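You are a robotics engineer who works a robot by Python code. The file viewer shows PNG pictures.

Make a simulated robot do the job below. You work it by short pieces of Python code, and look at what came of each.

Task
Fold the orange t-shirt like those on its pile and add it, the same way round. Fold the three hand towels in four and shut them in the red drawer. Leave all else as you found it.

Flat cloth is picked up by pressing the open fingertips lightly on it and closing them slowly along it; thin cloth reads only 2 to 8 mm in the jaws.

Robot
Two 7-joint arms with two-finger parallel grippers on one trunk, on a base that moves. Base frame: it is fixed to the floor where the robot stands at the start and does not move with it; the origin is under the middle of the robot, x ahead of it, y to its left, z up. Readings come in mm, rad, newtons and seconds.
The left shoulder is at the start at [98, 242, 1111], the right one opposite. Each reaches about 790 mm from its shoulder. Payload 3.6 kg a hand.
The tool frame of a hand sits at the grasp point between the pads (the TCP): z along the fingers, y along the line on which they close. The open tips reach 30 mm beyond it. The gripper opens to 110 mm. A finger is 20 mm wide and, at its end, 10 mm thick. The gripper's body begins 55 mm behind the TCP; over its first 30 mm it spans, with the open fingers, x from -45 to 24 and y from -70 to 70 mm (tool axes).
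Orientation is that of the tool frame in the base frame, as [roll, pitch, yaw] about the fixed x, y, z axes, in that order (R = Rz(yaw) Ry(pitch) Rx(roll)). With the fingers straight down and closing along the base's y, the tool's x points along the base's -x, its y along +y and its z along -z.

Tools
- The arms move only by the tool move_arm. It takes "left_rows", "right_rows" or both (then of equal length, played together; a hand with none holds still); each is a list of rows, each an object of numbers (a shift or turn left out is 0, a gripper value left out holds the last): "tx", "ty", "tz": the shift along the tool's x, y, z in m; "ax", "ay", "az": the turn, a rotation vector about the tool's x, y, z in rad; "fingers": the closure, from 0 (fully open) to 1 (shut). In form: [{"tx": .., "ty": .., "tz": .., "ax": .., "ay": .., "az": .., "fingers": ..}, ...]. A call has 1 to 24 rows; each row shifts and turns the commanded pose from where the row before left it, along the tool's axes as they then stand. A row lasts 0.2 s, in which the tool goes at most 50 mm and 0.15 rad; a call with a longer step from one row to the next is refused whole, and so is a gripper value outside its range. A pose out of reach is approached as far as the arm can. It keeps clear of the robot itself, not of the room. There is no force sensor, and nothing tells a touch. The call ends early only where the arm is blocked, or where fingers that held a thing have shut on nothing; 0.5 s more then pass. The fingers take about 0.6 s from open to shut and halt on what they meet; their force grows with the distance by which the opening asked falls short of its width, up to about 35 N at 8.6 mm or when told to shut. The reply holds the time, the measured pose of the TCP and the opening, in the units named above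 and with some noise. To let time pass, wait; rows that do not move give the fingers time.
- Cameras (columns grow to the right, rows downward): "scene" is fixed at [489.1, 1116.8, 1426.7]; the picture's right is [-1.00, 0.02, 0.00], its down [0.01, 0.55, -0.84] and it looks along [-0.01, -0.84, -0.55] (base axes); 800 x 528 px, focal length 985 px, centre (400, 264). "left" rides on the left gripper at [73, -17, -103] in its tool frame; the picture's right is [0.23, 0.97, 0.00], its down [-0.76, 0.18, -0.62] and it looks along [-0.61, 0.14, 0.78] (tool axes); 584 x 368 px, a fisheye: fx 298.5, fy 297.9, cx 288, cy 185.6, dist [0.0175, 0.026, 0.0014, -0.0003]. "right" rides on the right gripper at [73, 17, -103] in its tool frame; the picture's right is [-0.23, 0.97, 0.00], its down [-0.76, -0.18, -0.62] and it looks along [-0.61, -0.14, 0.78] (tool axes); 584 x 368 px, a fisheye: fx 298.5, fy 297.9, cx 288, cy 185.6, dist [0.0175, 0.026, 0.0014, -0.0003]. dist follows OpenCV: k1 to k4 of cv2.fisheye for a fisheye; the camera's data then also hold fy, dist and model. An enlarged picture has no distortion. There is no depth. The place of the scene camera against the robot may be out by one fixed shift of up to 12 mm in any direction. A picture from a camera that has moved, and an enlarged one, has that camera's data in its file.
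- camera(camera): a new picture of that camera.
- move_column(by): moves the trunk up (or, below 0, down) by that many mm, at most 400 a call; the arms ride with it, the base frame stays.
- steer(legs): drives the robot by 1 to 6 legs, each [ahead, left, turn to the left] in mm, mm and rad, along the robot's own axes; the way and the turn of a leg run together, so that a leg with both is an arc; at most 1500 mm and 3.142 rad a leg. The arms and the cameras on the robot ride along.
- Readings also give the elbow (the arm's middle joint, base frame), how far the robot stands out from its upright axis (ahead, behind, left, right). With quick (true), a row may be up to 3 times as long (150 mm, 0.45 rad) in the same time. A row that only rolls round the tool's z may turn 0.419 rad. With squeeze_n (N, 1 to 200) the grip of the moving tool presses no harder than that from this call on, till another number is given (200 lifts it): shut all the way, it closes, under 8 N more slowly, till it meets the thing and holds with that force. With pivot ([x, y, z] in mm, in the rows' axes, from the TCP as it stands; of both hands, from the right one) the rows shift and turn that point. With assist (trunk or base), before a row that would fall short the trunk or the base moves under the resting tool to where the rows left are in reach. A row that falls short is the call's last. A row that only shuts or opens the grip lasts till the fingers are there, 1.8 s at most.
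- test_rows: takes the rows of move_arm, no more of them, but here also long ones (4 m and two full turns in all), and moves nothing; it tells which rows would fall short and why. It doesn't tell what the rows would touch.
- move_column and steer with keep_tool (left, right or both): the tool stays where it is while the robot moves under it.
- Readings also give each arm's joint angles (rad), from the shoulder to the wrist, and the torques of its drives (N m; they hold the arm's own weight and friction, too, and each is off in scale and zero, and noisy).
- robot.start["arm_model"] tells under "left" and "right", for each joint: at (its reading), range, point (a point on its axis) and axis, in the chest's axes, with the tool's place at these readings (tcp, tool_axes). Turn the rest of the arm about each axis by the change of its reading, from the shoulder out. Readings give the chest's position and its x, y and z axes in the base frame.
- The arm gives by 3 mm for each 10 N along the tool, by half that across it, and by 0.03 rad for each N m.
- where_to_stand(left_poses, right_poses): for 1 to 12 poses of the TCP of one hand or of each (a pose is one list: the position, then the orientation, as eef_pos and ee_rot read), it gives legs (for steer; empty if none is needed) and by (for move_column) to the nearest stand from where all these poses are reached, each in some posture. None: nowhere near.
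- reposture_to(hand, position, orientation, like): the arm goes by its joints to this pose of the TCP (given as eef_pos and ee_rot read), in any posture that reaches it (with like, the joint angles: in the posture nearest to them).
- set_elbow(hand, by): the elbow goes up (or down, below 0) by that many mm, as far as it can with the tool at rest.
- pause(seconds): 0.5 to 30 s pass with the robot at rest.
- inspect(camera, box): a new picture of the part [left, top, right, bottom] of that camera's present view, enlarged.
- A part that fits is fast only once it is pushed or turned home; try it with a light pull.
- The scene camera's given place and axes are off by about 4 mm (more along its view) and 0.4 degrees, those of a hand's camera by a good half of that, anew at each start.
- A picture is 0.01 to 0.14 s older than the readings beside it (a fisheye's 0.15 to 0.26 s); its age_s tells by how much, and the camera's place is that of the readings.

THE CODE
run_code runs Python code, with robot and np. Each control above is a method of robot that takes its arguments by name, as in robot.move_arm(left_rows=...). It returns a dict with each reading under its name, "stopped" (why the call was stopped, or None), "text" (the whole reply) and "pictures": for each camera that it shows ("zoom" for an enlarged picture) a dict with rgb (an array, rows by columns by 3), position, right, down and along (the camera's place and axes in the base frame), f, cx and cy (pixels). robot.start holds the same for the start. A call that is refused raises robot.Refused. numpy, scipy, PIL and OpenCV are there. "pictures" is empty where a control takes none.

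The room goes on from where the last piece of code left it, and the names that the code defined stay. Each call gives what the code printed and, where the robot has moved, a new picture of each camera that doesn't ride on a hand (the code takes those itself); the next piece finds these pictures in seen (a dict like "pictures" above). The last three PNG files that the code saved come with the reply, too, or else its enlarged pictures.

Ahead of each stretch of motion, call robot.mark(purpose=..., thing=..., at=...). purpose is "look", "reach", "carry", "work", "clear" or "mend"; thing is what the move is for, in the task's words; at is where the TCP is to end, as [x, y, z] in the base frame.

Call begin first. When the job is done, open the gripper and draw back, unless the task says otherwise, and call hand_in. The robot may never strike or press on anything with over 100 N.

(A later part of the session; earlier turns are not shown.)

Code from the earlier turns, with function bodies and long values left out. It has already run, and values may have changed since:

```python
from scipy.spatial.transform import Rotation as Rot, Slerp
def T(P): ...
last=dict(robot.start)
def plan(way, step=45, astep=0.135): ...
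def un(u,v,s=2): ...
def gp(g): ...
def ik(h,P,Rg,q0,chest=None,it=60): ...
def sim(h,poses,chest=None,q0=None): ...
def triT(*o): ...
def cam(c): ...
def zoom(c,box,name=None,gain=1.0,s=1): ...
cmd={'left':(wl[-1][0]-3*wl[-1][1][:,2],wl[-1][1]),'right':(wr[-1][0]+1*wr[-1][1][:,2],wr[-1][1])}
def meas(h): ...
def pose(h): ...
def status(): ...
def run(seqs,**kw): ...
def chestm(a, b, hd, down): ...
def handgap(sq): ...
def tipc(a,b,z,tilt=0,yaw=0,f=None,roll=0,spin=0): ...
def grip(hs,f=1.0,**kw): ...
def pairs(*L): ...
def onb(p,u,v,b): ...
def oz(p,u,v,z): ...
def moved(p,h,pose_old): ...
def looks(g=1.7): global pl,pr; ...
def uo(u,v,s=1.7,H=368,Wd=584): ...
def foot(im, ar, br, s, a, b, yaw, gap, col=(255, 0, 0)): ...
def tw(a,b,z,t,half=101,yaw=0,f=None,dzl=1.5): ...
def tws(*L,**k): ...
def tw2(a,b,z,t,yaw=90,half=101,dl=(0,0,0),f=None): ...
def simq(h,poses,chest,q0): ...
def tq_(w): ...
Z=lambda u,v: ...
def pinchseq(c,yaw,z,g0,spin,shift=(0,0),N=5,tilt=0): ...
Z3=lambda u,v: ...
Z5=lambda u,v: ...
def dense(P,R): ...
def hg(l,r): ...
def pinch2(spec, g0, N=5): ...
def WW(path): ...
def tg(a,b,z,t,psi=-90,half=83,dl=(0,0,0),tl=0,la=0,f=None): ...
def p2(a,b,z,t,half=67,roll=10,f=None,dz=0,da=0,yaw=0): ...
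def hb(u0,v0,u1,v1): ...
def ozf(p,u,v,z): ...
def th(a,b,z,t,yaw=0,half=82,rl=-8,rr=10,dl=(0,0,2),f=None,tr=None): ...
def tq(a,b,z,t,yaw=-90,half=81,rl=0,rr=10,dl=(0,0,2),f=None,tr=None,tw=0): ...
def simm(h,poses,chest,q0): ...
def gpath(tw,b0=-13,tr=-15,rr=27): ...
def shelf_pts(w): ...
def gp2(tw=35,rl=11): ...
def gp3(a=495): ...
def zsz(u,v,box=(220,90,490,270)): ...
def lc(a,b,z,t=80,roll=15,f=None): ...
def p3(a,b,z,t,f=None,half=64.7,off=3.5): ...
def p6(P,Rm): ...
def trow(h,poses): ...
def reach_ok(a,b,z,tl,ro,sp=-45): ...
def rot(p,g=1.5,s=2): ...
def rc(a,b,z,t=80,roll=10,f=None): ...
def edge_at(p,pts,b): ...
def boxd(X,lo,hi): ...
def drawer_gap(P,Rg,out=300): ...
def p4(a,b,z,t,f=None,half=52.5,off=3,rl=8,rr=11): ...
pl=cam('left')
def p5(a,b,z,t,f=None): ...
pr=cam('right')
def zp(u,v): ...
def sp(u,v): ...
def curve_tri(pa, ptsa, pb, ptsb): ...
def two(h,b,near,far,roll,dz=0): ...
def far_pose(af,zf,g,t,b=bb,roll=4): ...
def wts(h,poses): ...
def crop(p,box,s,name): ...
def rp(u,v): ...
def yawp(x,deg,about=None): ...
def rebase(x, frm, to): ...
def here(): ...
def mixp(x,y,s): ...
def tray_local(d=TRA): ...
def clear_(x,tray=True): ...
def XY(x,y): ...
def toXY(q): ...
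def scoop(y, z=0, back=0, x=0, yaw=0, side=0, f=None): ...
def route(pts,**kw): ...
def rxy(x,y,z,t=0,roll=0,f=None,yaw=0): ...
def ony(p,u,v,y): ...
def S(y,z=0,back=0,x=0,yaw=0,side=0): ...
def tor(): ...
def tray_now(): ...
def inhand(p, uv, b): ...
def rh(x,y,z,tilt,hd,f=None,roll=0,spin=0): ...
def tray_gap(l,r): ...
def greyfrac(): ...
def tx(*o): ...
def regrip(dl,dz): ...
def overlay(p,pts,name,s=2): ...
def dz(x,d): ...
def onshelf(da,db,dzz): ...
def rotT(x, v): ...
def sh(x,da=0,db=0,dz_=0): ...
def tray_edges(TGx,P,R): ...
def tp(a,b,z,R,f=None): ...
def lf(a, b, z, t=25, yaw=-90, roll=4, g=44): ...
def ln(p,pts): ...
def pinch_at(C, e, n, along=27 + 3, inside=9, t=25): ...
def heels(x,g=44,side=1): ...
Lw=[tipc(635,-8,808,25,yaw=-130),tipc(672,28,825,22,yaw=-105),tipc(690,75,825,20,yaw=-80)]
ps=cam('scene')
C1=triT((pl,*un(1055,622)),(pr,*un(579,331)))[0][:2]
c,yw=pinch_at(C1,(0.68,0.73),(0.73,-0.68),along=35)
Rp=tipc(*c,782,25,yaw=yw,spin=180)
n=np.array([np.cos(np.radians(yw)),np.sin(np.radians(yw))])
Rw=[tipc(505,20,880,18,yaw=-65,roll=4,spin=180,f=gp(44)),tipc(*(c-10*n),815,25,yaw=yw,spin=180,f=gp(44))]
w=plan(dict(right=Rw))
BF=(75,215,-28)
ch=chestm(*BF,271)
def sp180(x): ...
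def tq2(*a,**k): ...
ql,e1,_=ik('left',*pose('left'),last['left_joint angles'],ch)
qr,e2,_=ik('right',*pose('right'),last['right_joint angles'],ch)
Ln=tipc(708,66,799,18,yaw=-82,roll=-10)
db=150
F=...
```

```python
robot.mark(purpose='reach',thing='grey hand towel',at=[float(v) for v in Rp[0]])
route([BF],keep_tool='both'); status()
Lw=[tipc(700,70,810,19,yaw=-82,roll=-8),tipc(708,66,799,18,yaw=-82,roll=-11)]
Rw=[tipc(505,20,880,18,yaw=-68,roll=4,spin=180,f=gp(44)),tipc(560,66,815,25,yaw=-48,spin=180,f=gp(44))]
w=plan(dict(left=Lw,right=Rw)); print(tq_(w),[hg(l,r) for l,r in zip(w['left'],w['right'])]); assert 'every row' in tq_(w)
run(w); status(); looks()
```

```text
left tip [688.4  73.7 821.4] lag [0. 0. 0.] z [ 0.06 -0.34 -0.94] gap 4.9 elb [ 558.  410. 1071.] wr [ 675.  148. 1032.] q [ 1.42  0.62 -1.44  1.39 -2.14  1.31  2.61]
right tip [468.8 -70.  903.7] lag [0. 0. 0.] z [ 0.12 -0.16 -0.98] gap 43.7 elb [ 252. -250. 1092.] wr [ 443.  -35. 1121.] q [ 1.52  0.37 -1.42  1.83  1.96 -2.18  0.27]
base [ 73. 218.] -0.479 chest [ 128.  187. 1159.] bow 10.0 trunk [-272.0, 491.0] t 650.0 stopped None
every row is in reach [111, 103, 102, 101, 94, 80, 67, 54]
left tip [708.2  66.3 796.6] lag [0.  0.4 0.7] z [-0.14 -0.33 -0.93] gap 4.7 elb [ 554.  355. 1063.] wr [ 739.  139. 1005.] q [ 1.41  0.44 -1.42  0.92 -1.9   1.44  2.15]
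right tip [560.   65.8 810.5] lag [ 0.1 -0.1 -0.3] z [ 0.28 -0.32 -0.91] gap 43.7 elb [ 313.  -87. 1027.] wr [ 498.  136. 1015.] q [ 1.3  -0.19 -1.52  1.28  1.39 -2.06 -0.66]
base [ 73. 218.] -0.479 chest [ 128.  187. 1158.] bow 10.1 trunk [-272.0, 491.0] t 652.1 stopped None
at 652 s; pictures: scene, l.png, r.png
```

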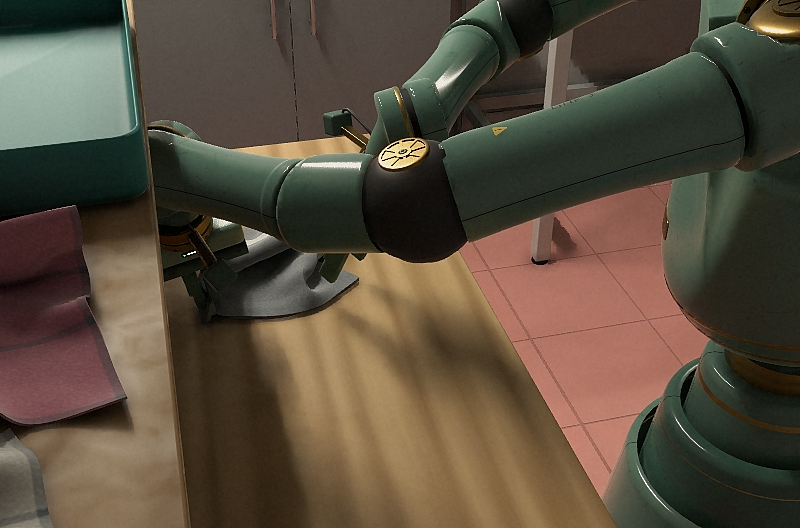

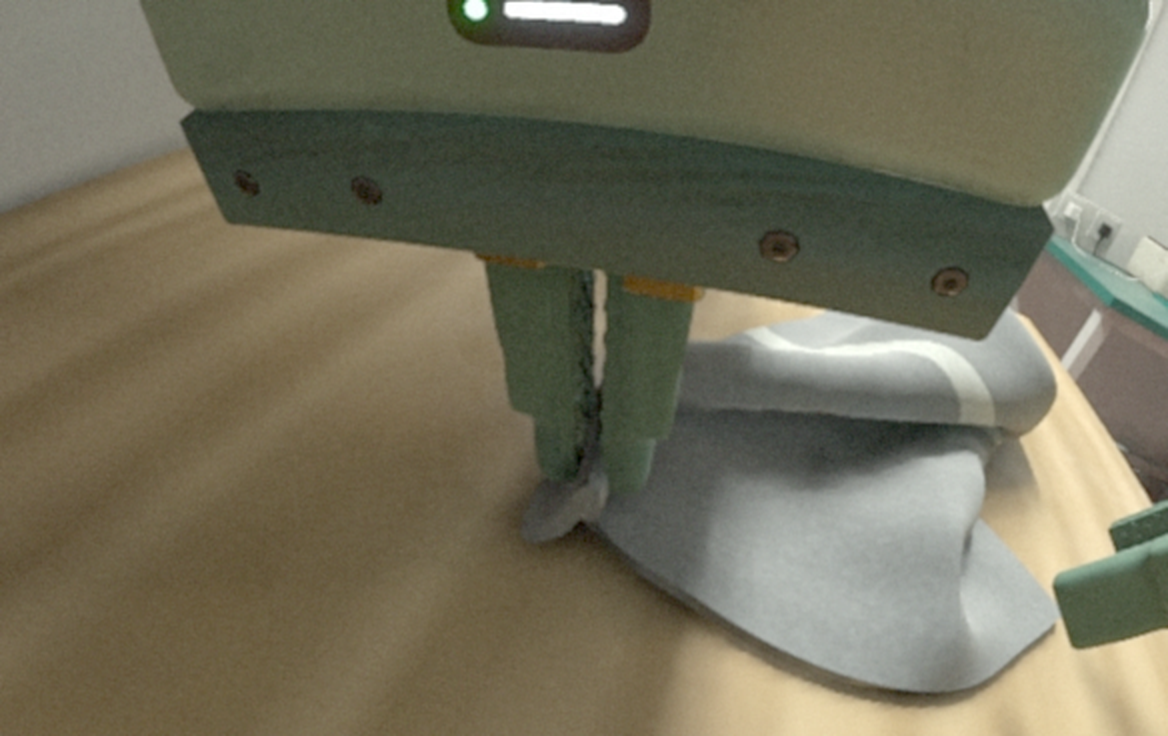

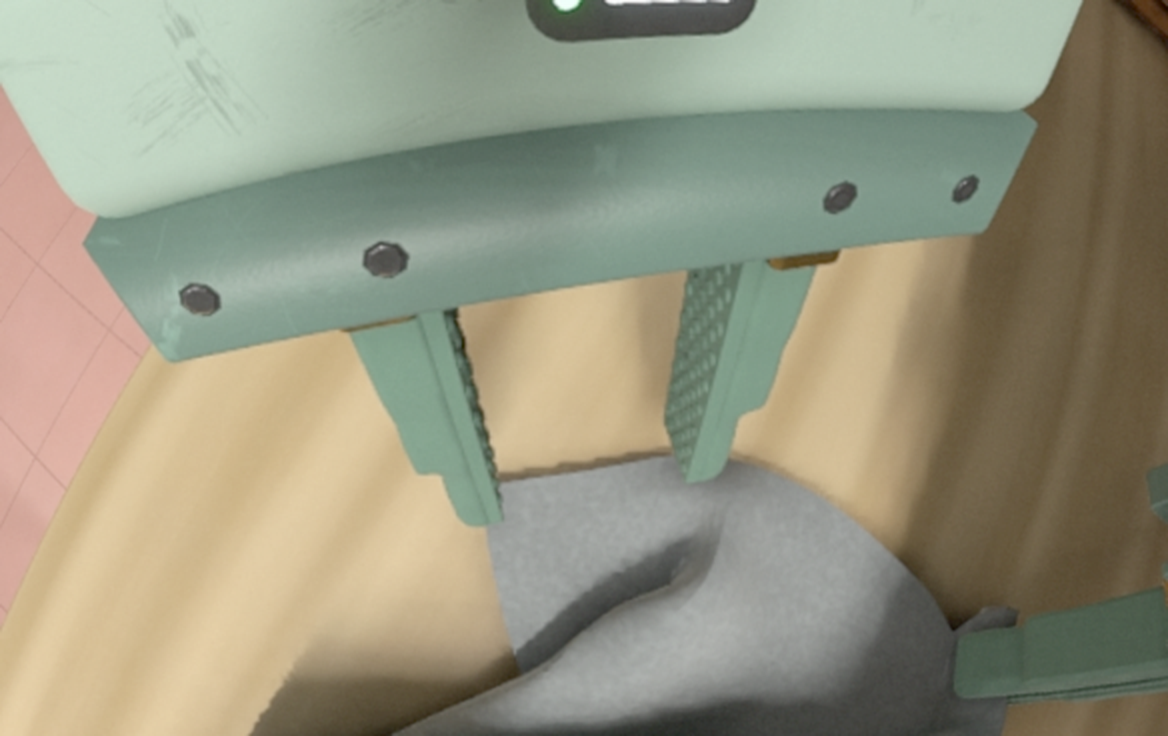

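```python
E=[oz(pr,*un(*uv),780) for uv in [(505,480),(580,470),(660,455),(740,460),(490,545),(515,660),(720,515)]]; print(E, oz(pl,*un(1058,620),780))
yw=-44; n=np.array([np.cos(np.radians(yw)),np.sin(np.radians(yw))]); e=np.array([-n[1],n[0]]); c=np.array([568.,60])
print([(round((q[:2]-c)@e),round((q[:2]-c)@n)) for q in E])
```

```text
[array([541.,  54., 780.]), array([559.,  68., 780.]), array([578.,  85., 780.]), array([602.,  97., 780.]), array([547.,  34., 780.]), array([571.,   7., 780.]), array([605.,  78., 780.])] [532.  46. 780.]
[(-23, -15), (0, -12), (25, -10), (50, -1), (-33, 3), (-36, 39), (39, 14)]
at 652 s; pictures: none, as the robot has not moved
```

```python
c2=c+4.5*n-2*e; yw=-40; n=np.array([np.cos(np.radians(yw)),np.sin(np.radians(yw))])
Rp=tipc(*c2,782,25,yaw=yw,spin=180); print(hg(pose('left'),Rp))
robot.mark(purpose='work',thing='grey hand towel',at=[float(v) for v in Rp[0]])
w=plan(dict(right=[tipc(*(c2-2*n),796,25,yaw=yw,spin=180),Rp]),step=16); assert 'every row' in tq_(w)
run(w); status()
lag=T(meas('right')[0]-cmd['right'][0])[2]; zc=782-max(0,2.3-lag); print(zc)
pinch2({'right':(c2[0],c2[1],zc,dict(tilt=25,yaw=yw,spin=180),(0,0))},44); status(); looks()
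```

```text
50
left tip [707.8  66.6 797.1] lag [-0.4  0.7  1.2] z [-0.14 -0.33 -0.93] gap 4.7 elb [ 554.  355. 1063.] wr [ 738.  139. 1006.] q [ 1.41  0.44 -1.42  0.92 -1.9   1.44  2.15]
right tip [570.2  55.4 780.6] lag [0.4 0.1 2.8] z [ 0.32 -0.28 -0.91] gap 43.7 elb [ 306.  -97. 1015.] wr [499. 117. 984.] q [ 1.27 -0.15 -1.55  1.25  1.25 -1.87 -0.9 ]
base [ 73. 218.] -0.479 chest [ 127.  187. 1158.] bow 10.0 trunk [-272.0, 491.0] t 653.1 stopped None
782
left tip [708.   66.7 796.8] lag [-0.2  0.7  0.9] z [-0.14 -0.33 -0.93] gap 4.7 elb [ 554.  355. 1063.] wr [ 739.  139. 1005.] q [ 1.41  0.44 -1.42  0.92 -1.9   1.44  2.15]
right tip [570.5  55.6 780.6] lag [0.5 0.2 2.8] z [ 0.33 -0.27 -0.9 ] gap 4.0 elb [ 306.  -97. 1015.] wr [499. 116. 984.] q [ 1.27 -0.14 -1.55  1.26  1.25 -1.87 -0.91]
base [ 73. 218.] -0.479 chest [ 128.  187. 1158.] bow 10.0 trunk [-272.0, 491.0] t 655.7 stopped None
at 656 s; pictures: scene, l.png, r.png
```

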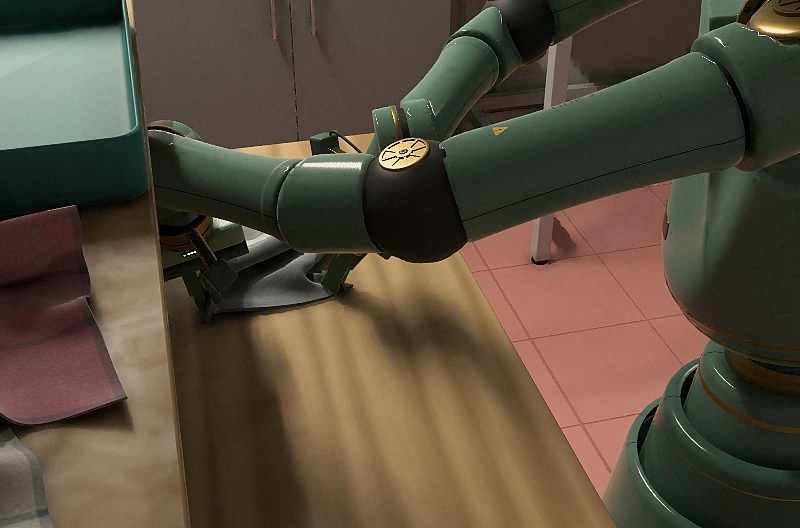

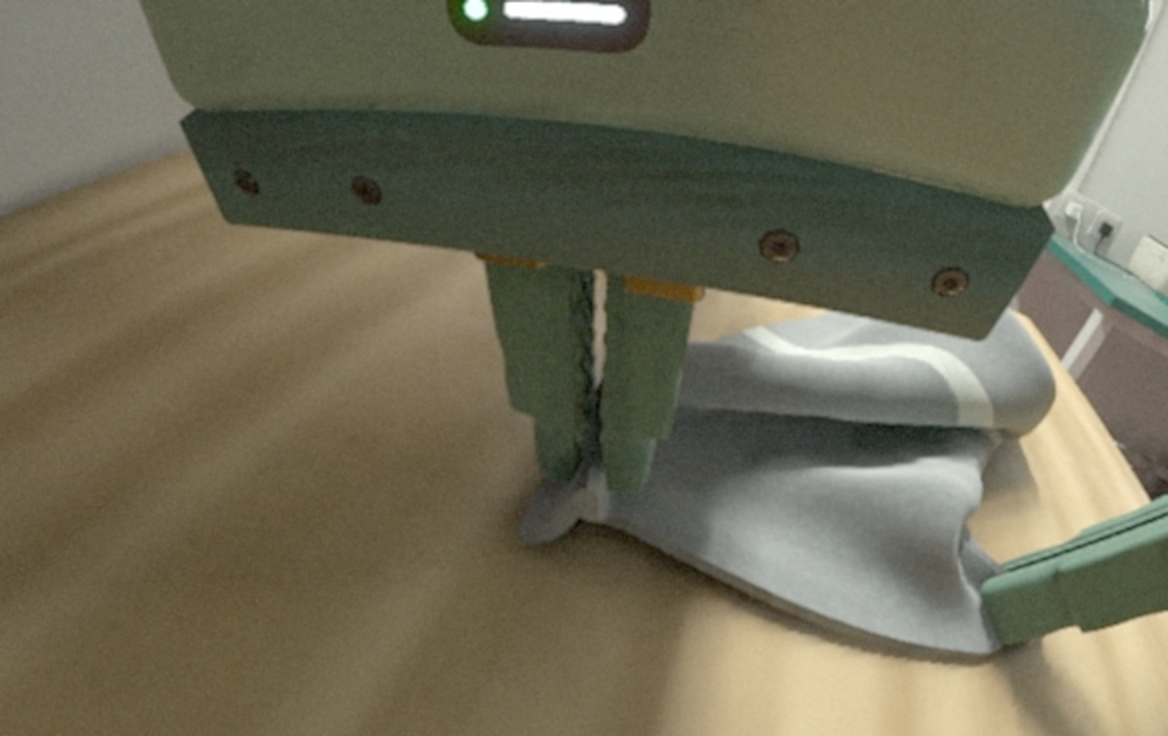

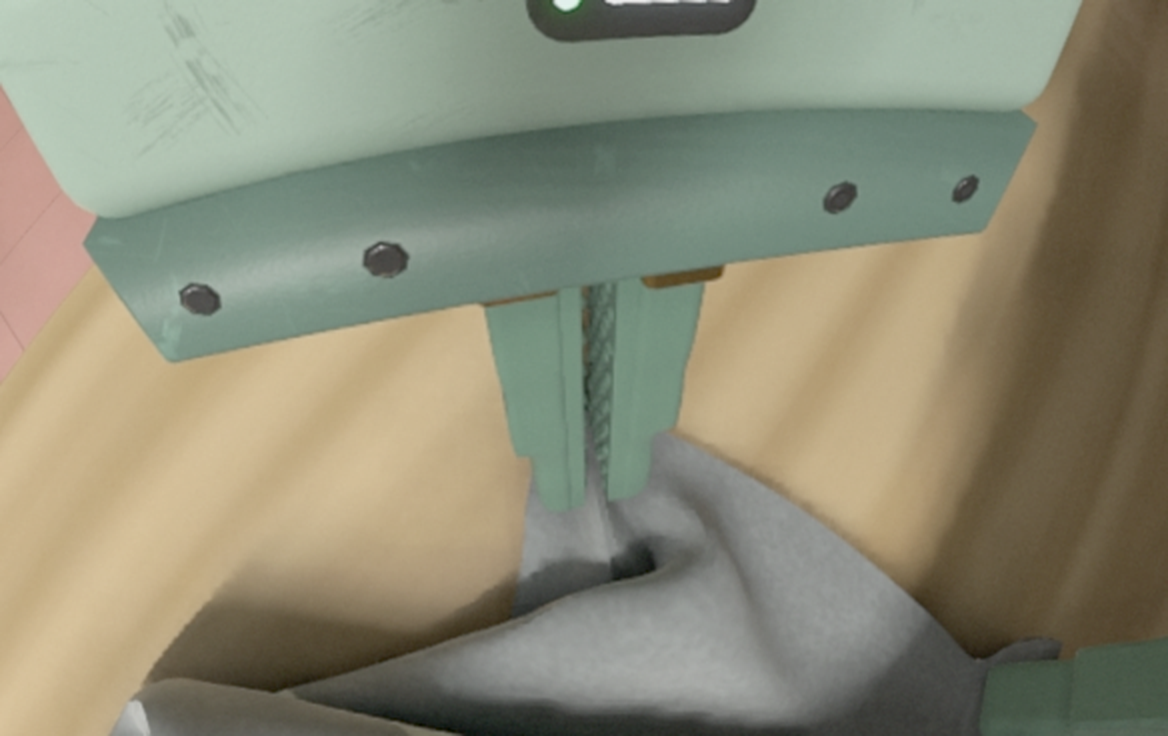

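```python
h=74
F=[tq2(630,66,822,18,yaw=-86,half=72,rl=-6,rr=8,tw=32,dl=(0,0,4)),tq2(590,85,920,10,yaw=-88,half=h,rl=0,rr=18,tw=22,tr=8),tq2(545,115,1050,0,half=h,rl=7,rr=27,tr=-4,tw=17),tq2(500,137,1135,-6,half=h,rl=11,rr=32,tr=-10,tw=17)]
w=plan(dict(left=[f[0] for f in F],right=[f[1] for f in F])); print(len(w['left']),tq_(w),[hg(l,r) for l,r in zip(w['left'],w['right'])],[round(np.linalg.norm(l[0]+30*l[1][:,2]-r[0]-30*r[1][:,2])) for l,r in zip(w['left'],w['right'])]); assert 'every row' in tq_(w)
robot.mark(purpose='work',thing='grey hand towel',at=[float(v) for v in F[-1][1][0]])
run(w); status(); looks(); ps=cam('scene')
```

```text
12 every row is in reach [44, 44, 43, 43, 43, 41, 40, 39, 39, 39, 38, 39] [142, 144, 145, 147, 148, 148, 148, 148, 148, 148, 148, 148]
left tip [ 574.   137.  1135.6] lag [ 0.1 -0.  -0.3] z [ 0.19  0.1  -0.98] gap 4.7 elb [ 534.  400. 1302.] wr [ 532.  114. 1352.] q [ 2.3   0.54 -1.66  1.72 -2.09  2.29  2.36]
right tip [ 425.3  136.6 1133.6] lag [-0.6 -0.3  0.3] z [ 0.46  0.29 -0.84] gap 3.8 elb [ 304. -188. 1193.] wr [ 323.   72. 1320.] q [ 1.82  0.1  -1.04  2.09  2.11 -2.03  0.33]
base [ 73. 218.] -0.479 chest [ 127.  187. 1159.] bow 10.0 trunk [-272.0, 491.0] t 659.3 stopped None
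at 661 s; pictures: scene, l.png, r.png
```

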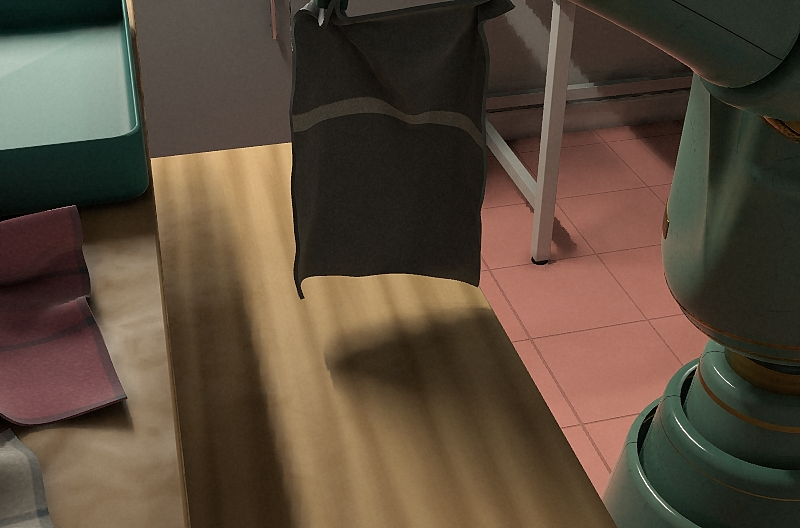

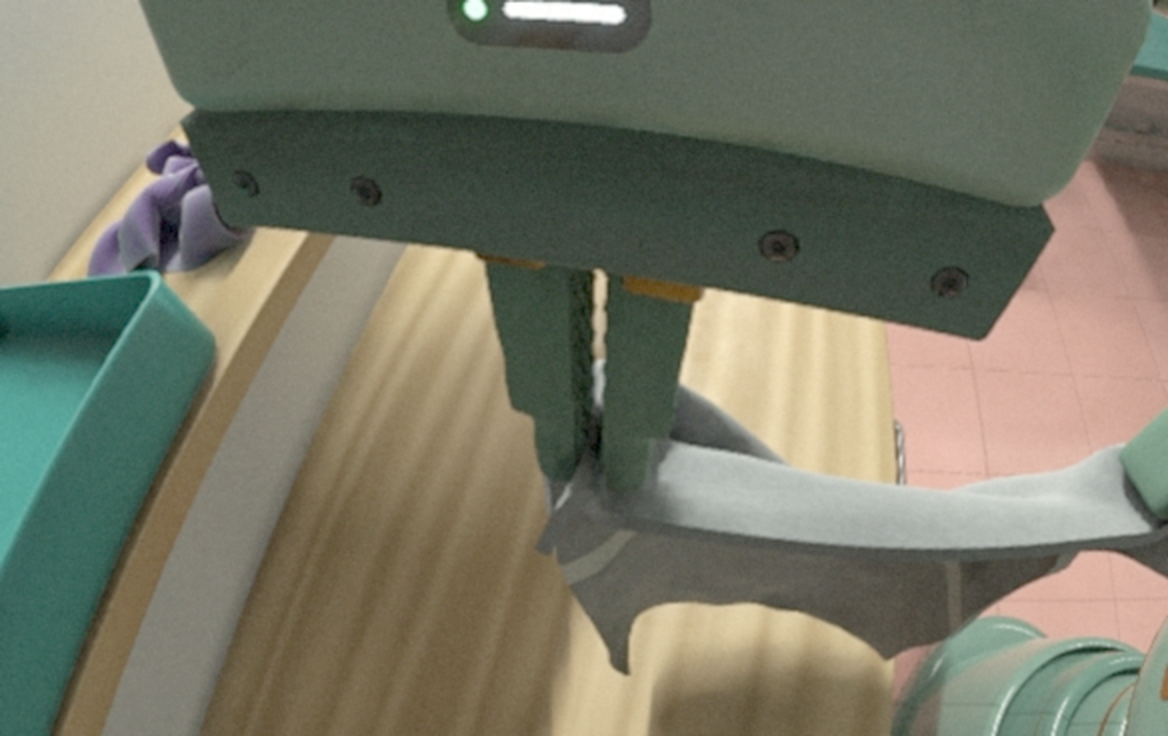

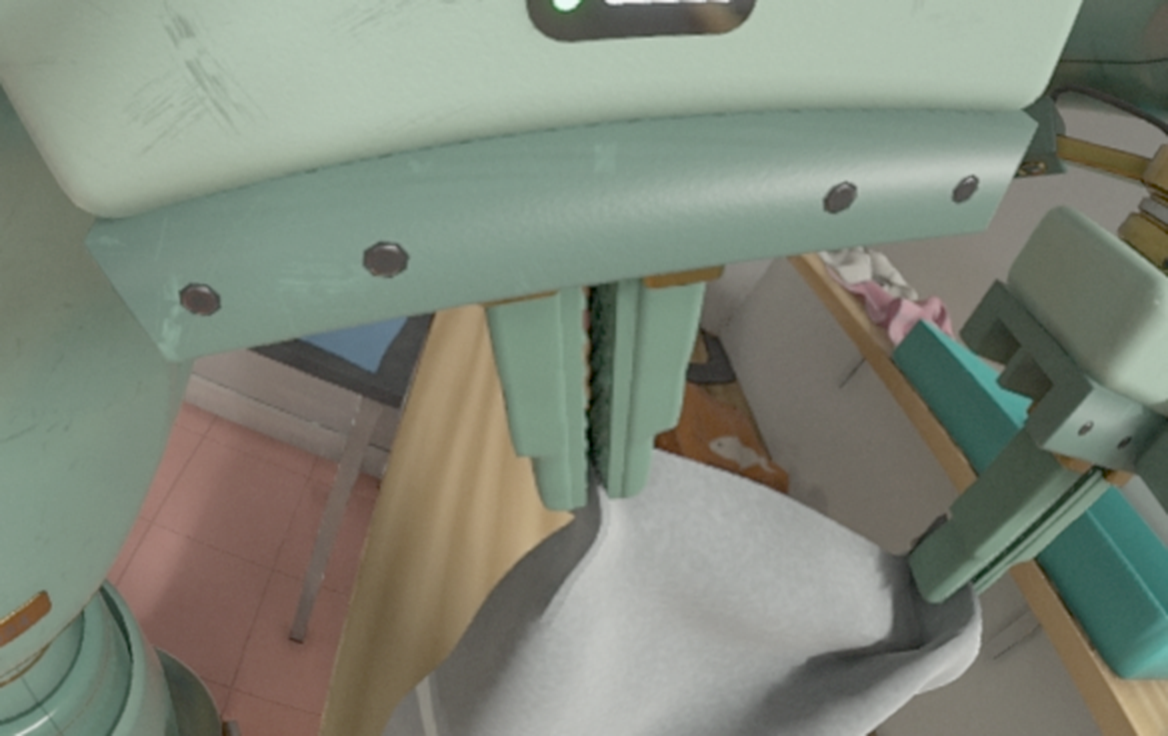

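```python
zs=zoom('scene',[230,0,560,330],'z.png',gain=2.0)
zl=zoom('left',hb(520,436,960,736),'zl.png',gain=1.5)
curve_tri(ps,[(303,298),(301,282),(330,275),(380,273),(430,275),(478,288)],pl,[un(*q) for q in [(626,674),(630,625),(660,606),(720,603),(800,611),(850,635),(890,658)]])
print(triT((ps,303,298),(pl,*un(626,674))),triT((ps,478,288),(pl,*un(890,658))))
print([onb(ps,*uv,125) for uv in [(303,298),(301,282),(380,273),(478,288),(293,125),(485,145),(380,105)]])
```

```text
(array([616.2, 136.8, 828.4]), [0.4, 0.4]) 33
   (array([614.9, 138.9, 849.2]), [3.0, 3.0]) 33
   (array([584.3, 119.6, 840.8]), [0.3, 0.3]) 74
   (array([528.2, 111.3, 828.5]), [0.3, 0.3]) 113
   (array([473.5, 117.8, 820.8]), [0.2, 0.2]) 149
   (array([423.9, 137.4, 808.2]), [0.1, 0.1]) 195
(array([614.6, 173. , 851.8]), [7.1, 7.1]) (array([422.4, 139.2, 809.7]), [2.2, 2.2])
[array([615., 125., 820.]), array([616., 125., 841.]), array([531., 125., 838.]), array([419., 125., 799.]), array([ 614.,  125., 1021.]), array([421., 125., 976.]), array([ 529.,  125., 1032.])]
at 663 s; pictures: z.png, zl.png
```

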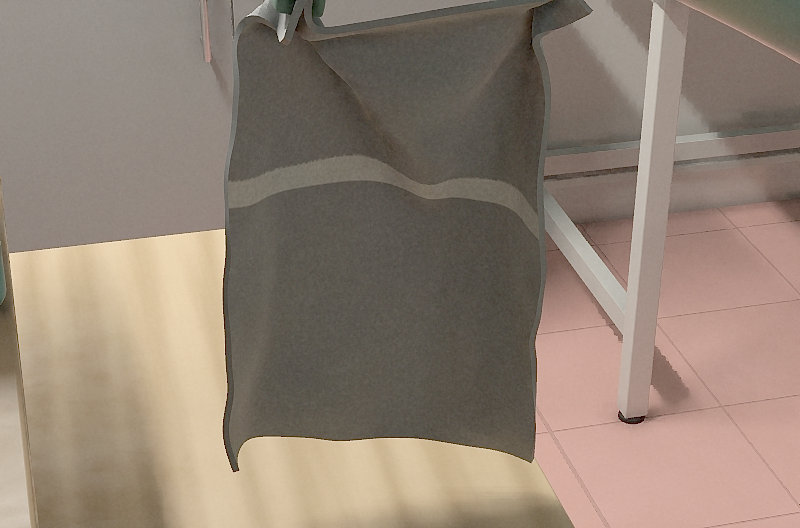

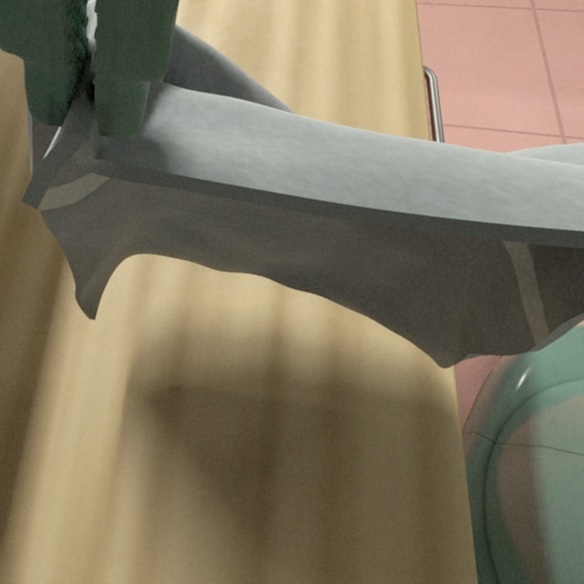

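```python
def fq(a,b,z,tl,tr,rl,rr,twl,twr,half=74,dzl=0,yaw=-90,f=None):
    c,s=np.cos(np.radians(yaw)),np.sin(np.radians(yaw))
    return tipc(a-half*s,b+half*c,z+dzl,tl,yaw=yaw+twl,roll=rl,f=f),tipc(a+half*s,b-half*c,z,tr,yaw=yaw+twr,roll=rr,spin=180,f=f)
F=[fq(492,150,1128,-16,-10,-8,30,-18,17,dzl=-3)]
w=plan(dict(left=[f[0] for f in F],right=[f[1] for f in F]),astep=0.1); print(len(w['left']),tq_(w),hg(*F[0]),clear_(F[0][0],False)); assert 'every row' in tq_(w)
run(w); status(); looks(); ps=cam('scene')
zs=zoom('scene',[230,0,560,330],'z.png',gain=2.0)
```

```text
5 every row is in reach 52 ({'table': 348, 'drawer': 373, 'handle': 469, 'shelf': 124, 'leg': 572, 'bar': 989}, 1125)
left tip [ 565.8  149.6 1122.7] lag [-0.2 -0.4  0.4] z [-0.04  0.3  -0.95] gap 4.7 elb [ 526.  368. 1315.] wr [ 575.   83. 1335.] q [ 2.34  0.43 -1.86  1.51 -1.95  2.44  1.83]
right tip [ 417.7  149.5 1126.3] lag [-0.2 -0.5  0.1] z [ 0.43  0.29 -0.85] gap 3.8 elb [ 308. -178. 1199.] wr [ 322.   86. 1316.] q [ 1.84  0.07 -1.07  2.09  2.13 -2.02  0.36]
base [ 73. 218.] -0.479 chest [ 128.  187. 1159.] bow 10.0 trunk [-272.0, 491.0] t 664.6 stopped None
at 666 s; pictures: scene, l.png, r.png, z.png
```

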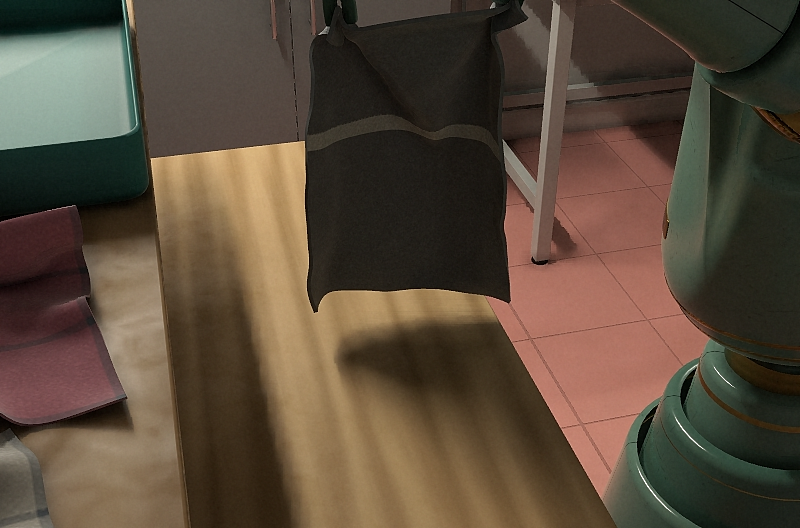

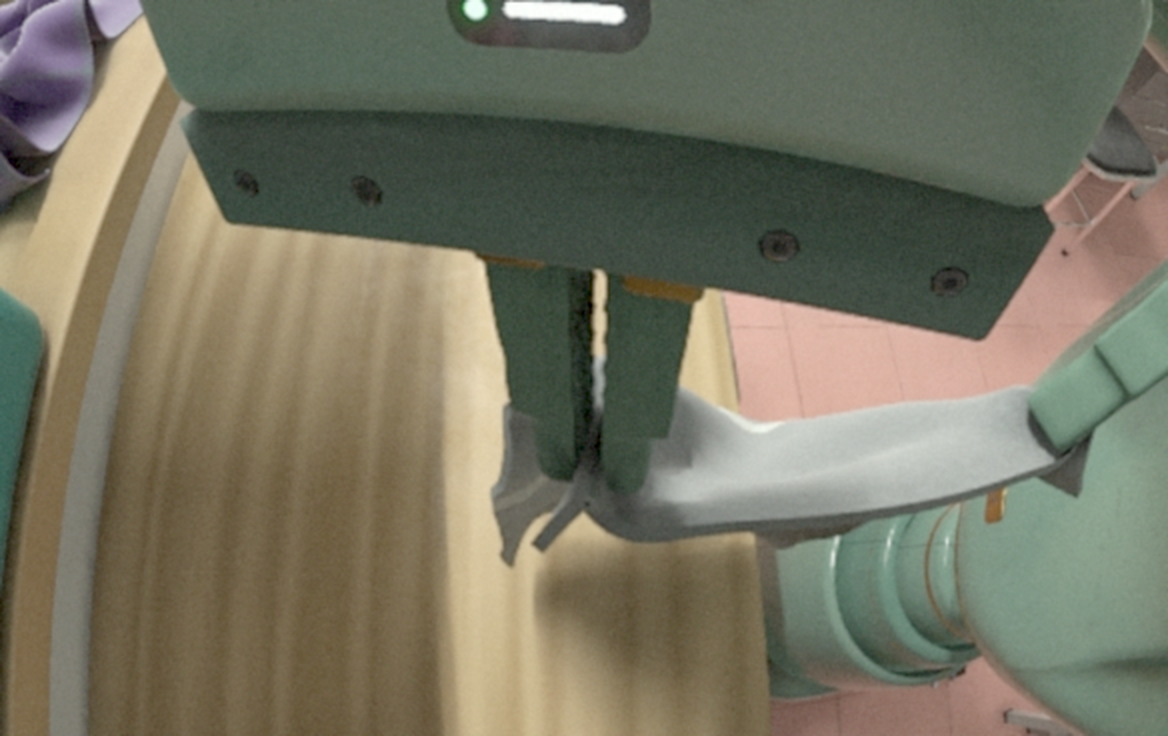

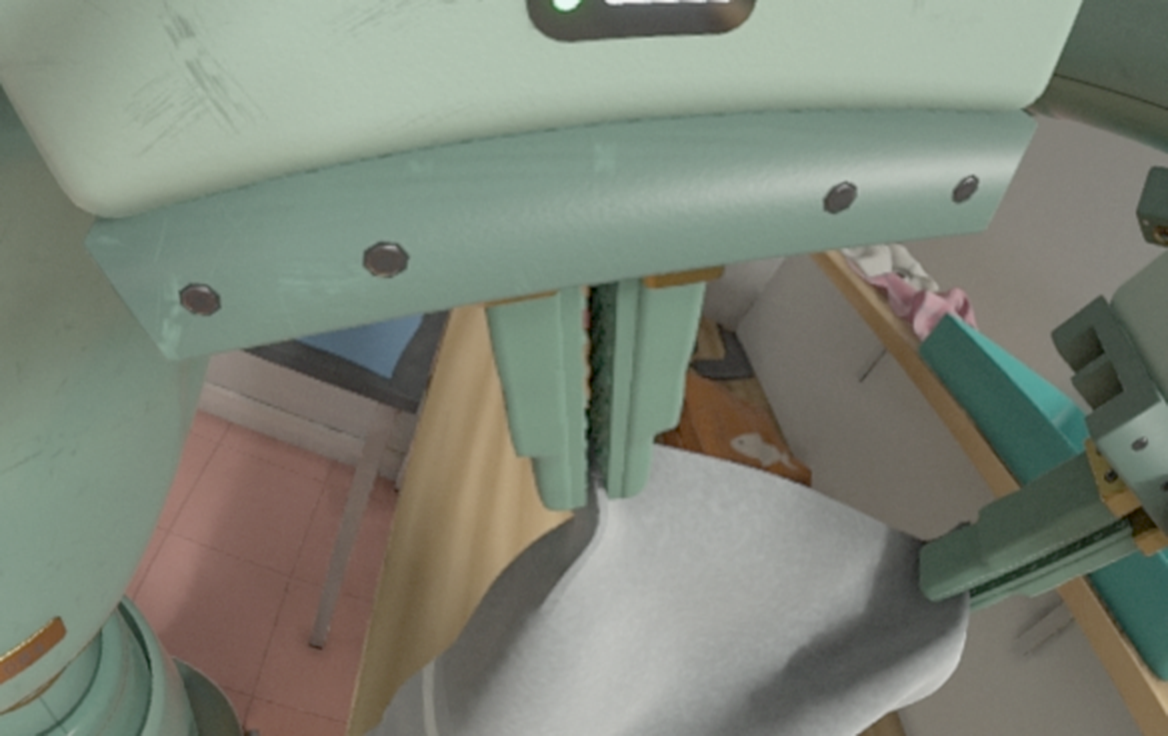

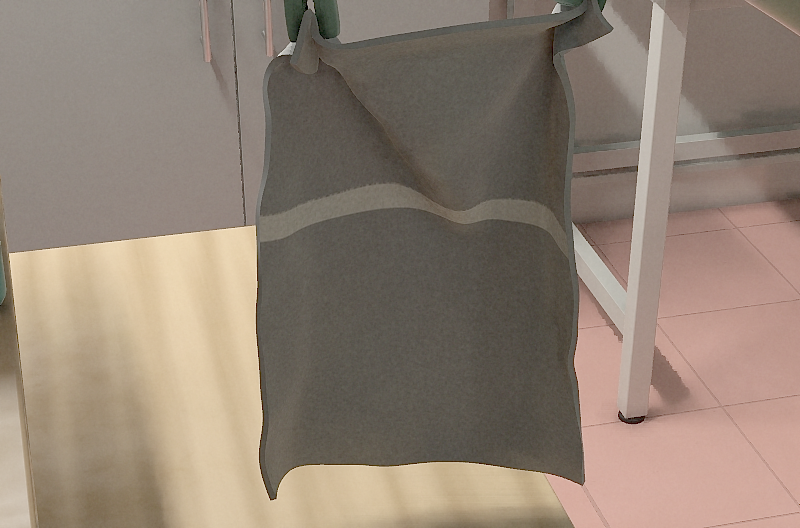

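```python
print([onb(ps,*uv,b) for uv,b in [((315,312),172),((510,303),152),((400,290),130)]])
db=163; A=496
F=[fq(A-2,-30+db,1117,-16,-10,-8,30,-18,17,dzl=-3),fq(A,-110+db,1069,-14,-9,-7,28,-17,15,dzl=-3),fq(A,-190+db,1019,-11,-7,-5,25,-15,12,dzl=-2),fq(A,-236+db,961,-7,-4,-3,22,-12,10,dzl=-1),fq(A,-252+db,906,-3,-2,-1,20,-9,8)]
w=dict(left=[f[0] for f in F],right=[f[1] for f in F]); print(tq_(w),[hg(*f) for f in F]); sim('left',w['left']); sim('right',w['right'])
assert 'every row' in tq_(w)
robot.mark(purpose='work',thing='grey hand towel (first fold)',at=[float(v) for v in F[-1][1][0]])
run(w,quick=True); status(); looks(); ps=cam('scene')
```

```text
[array([610., 172., 834.]), array([391., 152., 792.]), array([510., 130., 816.])]
every row is in reach [52, 50, 47, 45, 42]
left [ 569.  124. 1143.] err 0 worst 0 q [ 2.3   0.38 -1.86  1.46 -1.96  2.42  1.84] elb [ 529.  351. 1307.] wr [ 579.   66. 1323.] d 487.0
left [ 571.   45. 1095.] err 0 worst 0 q [ 2.14  0.17 -1.81  1.22 -1.98  2.31  1.92] elb [ 527.  279. 1270.] wr [ 580.   -5. 1278.] d 526.0
left [ 571.  -33. 1046.] err 0 worst 0 q [ 2.   -0.07 -1.79  0.87 -2.01  2.2   1.93] elb [ 500.  206. 1227.] wr [ 578.  -72. 1232.] d 569.0
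left [571. -77. 990.] err 0 worst 0 q [ 1.85 -0.21 -1.75  0.65 -2.04  2.05  2.  ] elb [ 478.  171. 1183.] wr [ 576. -102. 1178.] d 587.0
left [570. -91. 936.] err 0 worst 0 q [ 1.73 -0.19 -1.7   0.68 -2.07  1.86  2.18] elb [ 482.  173. 1149.] wr [ 572. -101. 1126.] d 585.0
right [ 407.  124. 1143.] err 0 worst 0 q [ 1.79  0.12 -1.07  2.12  2.11 -2.02  0.33] elb [ 302. -192. 1183.] wr [ 324.   69. 1305.] d 345.0
right [ 409.   45. 1095.] err 0 worst 0 q [ 1.61  0.35 -1.04  2.23  2.08 -2.05  0.19] elb [ 259. -251. 1129.] wr [ 330.   -3. 1261.] d 318.0
right [ 410.  -33. 1046.] err 0 worst 0 q [ 1.42  0.56 -1.    2.25  2.03 -2.07  0.  ] elb [ 202. -289. 1084.] wr [ 336.  -70. 1217.] d 312.0
right [411. -77. 989.] err 0 worst 0 q [ 1.25  0.64 -0.99  2.23  1.89 -2.07 -0.15] elb [ 166. -297. 1046.] wr [ 343. -101. 1164.] d 318.0
right [412. -91. 934.] err 0 worst 0 q [ 1.11  0.65 -1.    2.19  1.72 -2.05 -0.23] elb [ 148. -290. 1013.] wr [ 349. -107. 1113.] d 327.0
left tip [571.9 -88.5 904.6] lag [ 2.   0.4 -0.9] z [-0.01  0.06 -1.  ] gap 4.7 elb [ 480.  172. 1149.] wr [ 574. -102. 1125.] q [ 1.74 -0.2  -1.71  0.66 -2.06  1.87  2.16]
right tip [423.5 -89.1 905.6] lag [ 1.4 -0.2 -0.1] z [ 0.34  0.08 -0.94] gap 3.8 elb [ 147. -289. 1011.] wr [ 349. -108. 1113.] q [ 1.1   0.65 -0.99  2.19  1.72 -2.05 -0.23]
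base [ 73. 218.] -0.479 chest [ 128.  187. 1159.] bow 10.0 trunk [-272.0, 491.0] t 667.7 stopped None
at 668 s; pictures: scene, l.png, r.png
```

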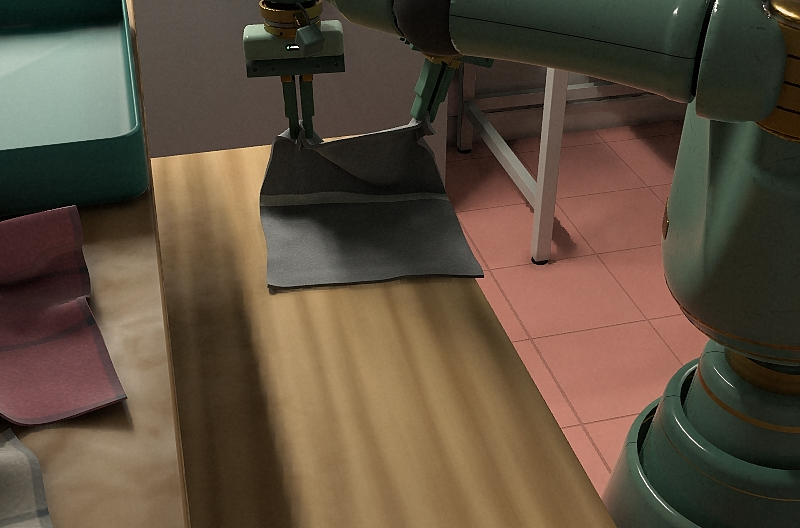

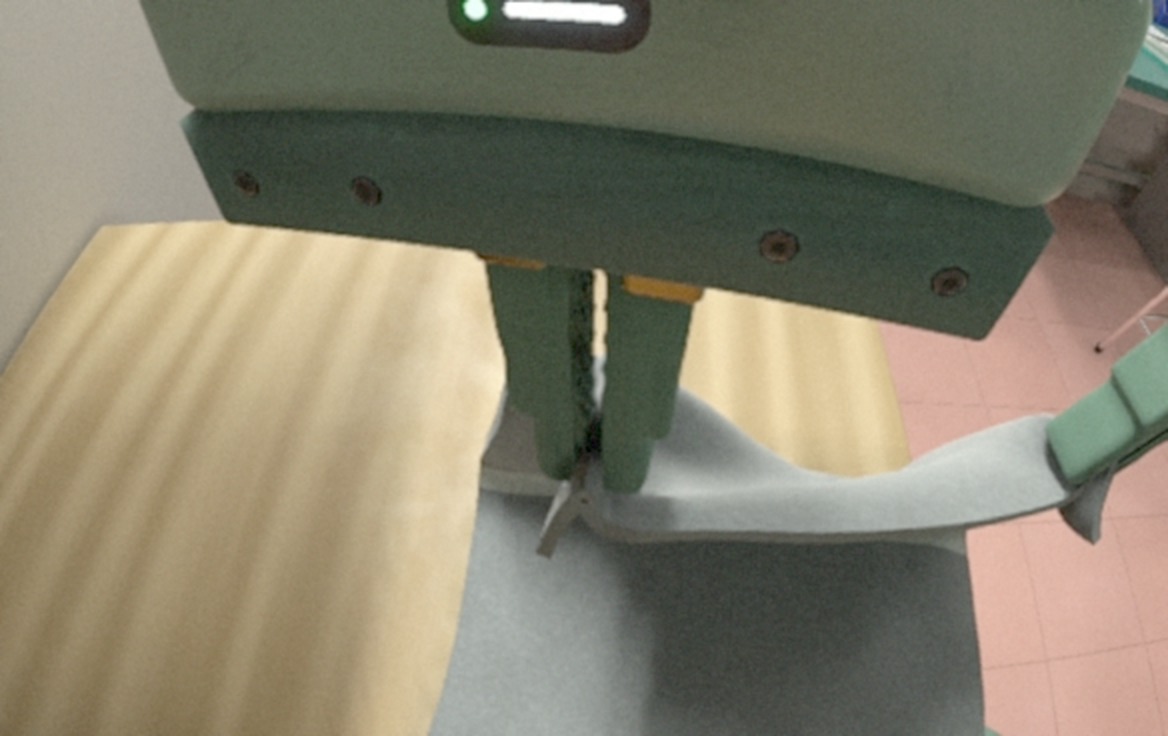

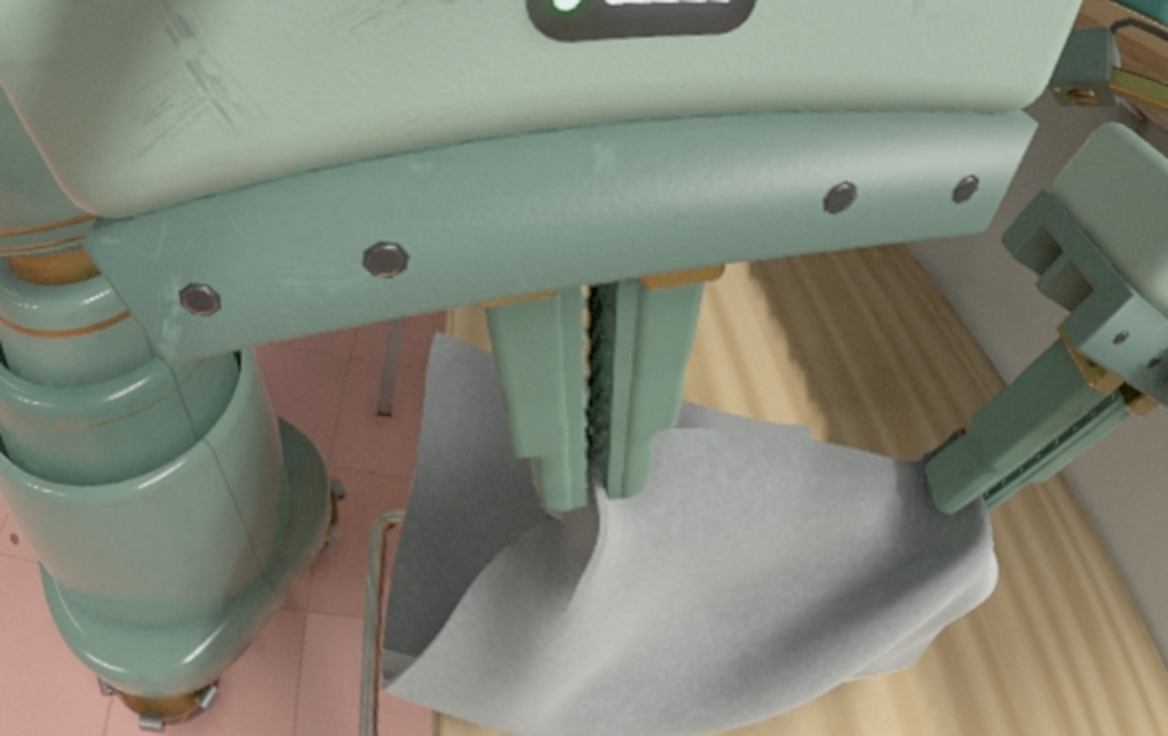

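```python
zs=zoom('scene',[230,100,510,320],'z.png',gain=1.8)
print('scene',[oz(ps,*uv,781) for uv in [(268,286),(380,279),(483,275),(262,212),(451,206),(478,280),(445,200)]])
print('right',[oz(pr,*un(*uv),781) for uv in [(436,335),(809,428),(686,402),(400,560),(387,650)]],'edge',[oz(pr,*un(*uv),777) for uv in [(449,320),(437,730)]])
print('left',[oz(pl,*un(*uv),781) for uv in [(435,733),(460,600),(478,495),(983,700),(968,560)]],'edge',[oz(pl,*un(*uv),777) for uv in [(879,325),(908,460)]])
print('corner flaps',triT((pl,*un(543,553)),(ps,298,147)),triT((pl,*un(1095,540)),(ps,435,133)))
```

```text
scene [array([642.,  37., 781.]), array([515.,  55., 781.]), array([396.,  77., 781.]), array([ 626., -131.,  781.]), array([386., -85., 781.]), array([405.,  85., 781.]), array([ 389., -102.,  781.])]
right [array([391.,  82., 781.]), array([643.,  50., 781.]), array([547.,  59., 781.]), array([384., -59., 781.]), array([ 380., -100.,  781.])] edge [array([399., 102., 777.]), array([ 401., -131.,  777.])]
left [array([636., -11., 781.]), array([633., -71., 781.]), array([ 632., -123.,  781.]), array([389., -25., 781.]), array([386., -95., 781.])] edge [array([ 406., -247.,  777.]), array([ 409., -154.,  777.])]
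corner flaps (array([584.8, -61. , 903.1]), [0.8, 0.8]) (array([416.1, -65.1, 898.4]), [0.4, 0.4])
at 668 s; pictures: z.png
```

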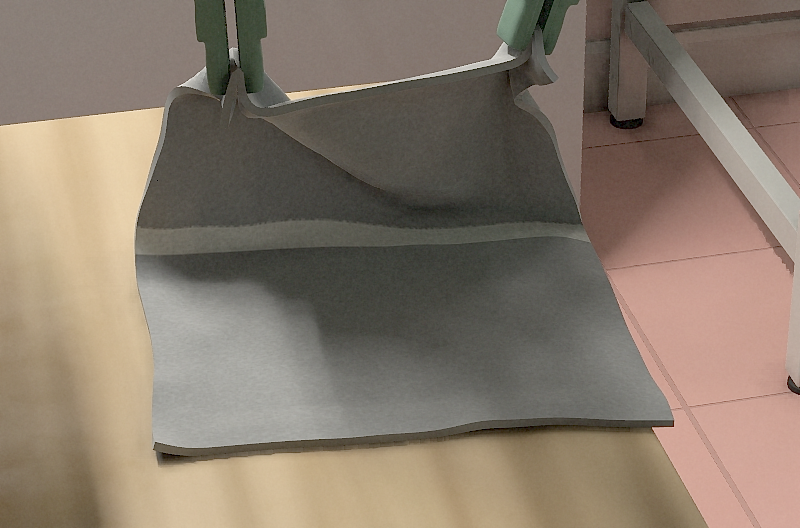

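```python
F=[fq(502,-25,884,6,6,0,16,-5,10,yaw=-93,half=75),fq(510,18,850,13,13,0,13,-2,10,yaw=-96,half=75),fq(514,43,814,18,18,-1,11,0,10,yaw=-98,half=75,dzl=2)]
w=plan(dict(left=[f[0] for f in F],right=[f[1] for f in F]),step=30); print(len(w['left']),tq_(w),[hg(*f) for f in F]); assert 'every row' in tq_(w)
robot.mark(purpose='work',thing='grey hand towel (first fold)',at=[float(v) for v in F[-1][1][0]])
run(w); status(); looks(); ps=cam('scene')
zs=zoom('scene',[230,150,510,350],'z.png',gain=1.8)
```

```text
8 every row is in reach [43, 39, 37]
left tip [589.6  33.9 813.4] lag [1.4 1.4 0.5] z [-0.06 -0.31 -0.95] gap 4.7 elb [ 557.  384. 1067.] wr [ 603.  101. 1026.] q [ 1.42  0.53 -1.51  1.55 -2.14  1.36  2.54]
right tip [441.1  53.5 811.1] lag [1.3 0.2 0.2] z [ 0.2  -0.3  -0.93] gap 3.8 elb [ 286. -147. 1011.] wr [ 396.  120. 1019.] q [ 1.26  0.03 -1.59  1.8   1.7  -2.39  0.48]
base [ 73. 218.] -0.479 chest [ 128.  187. 1159.] bow 10.0 trunk [-272.0, 491.0] t 669.9 stopped None
at 670 s; pictures: scene, l.png, r.png, z.png
```

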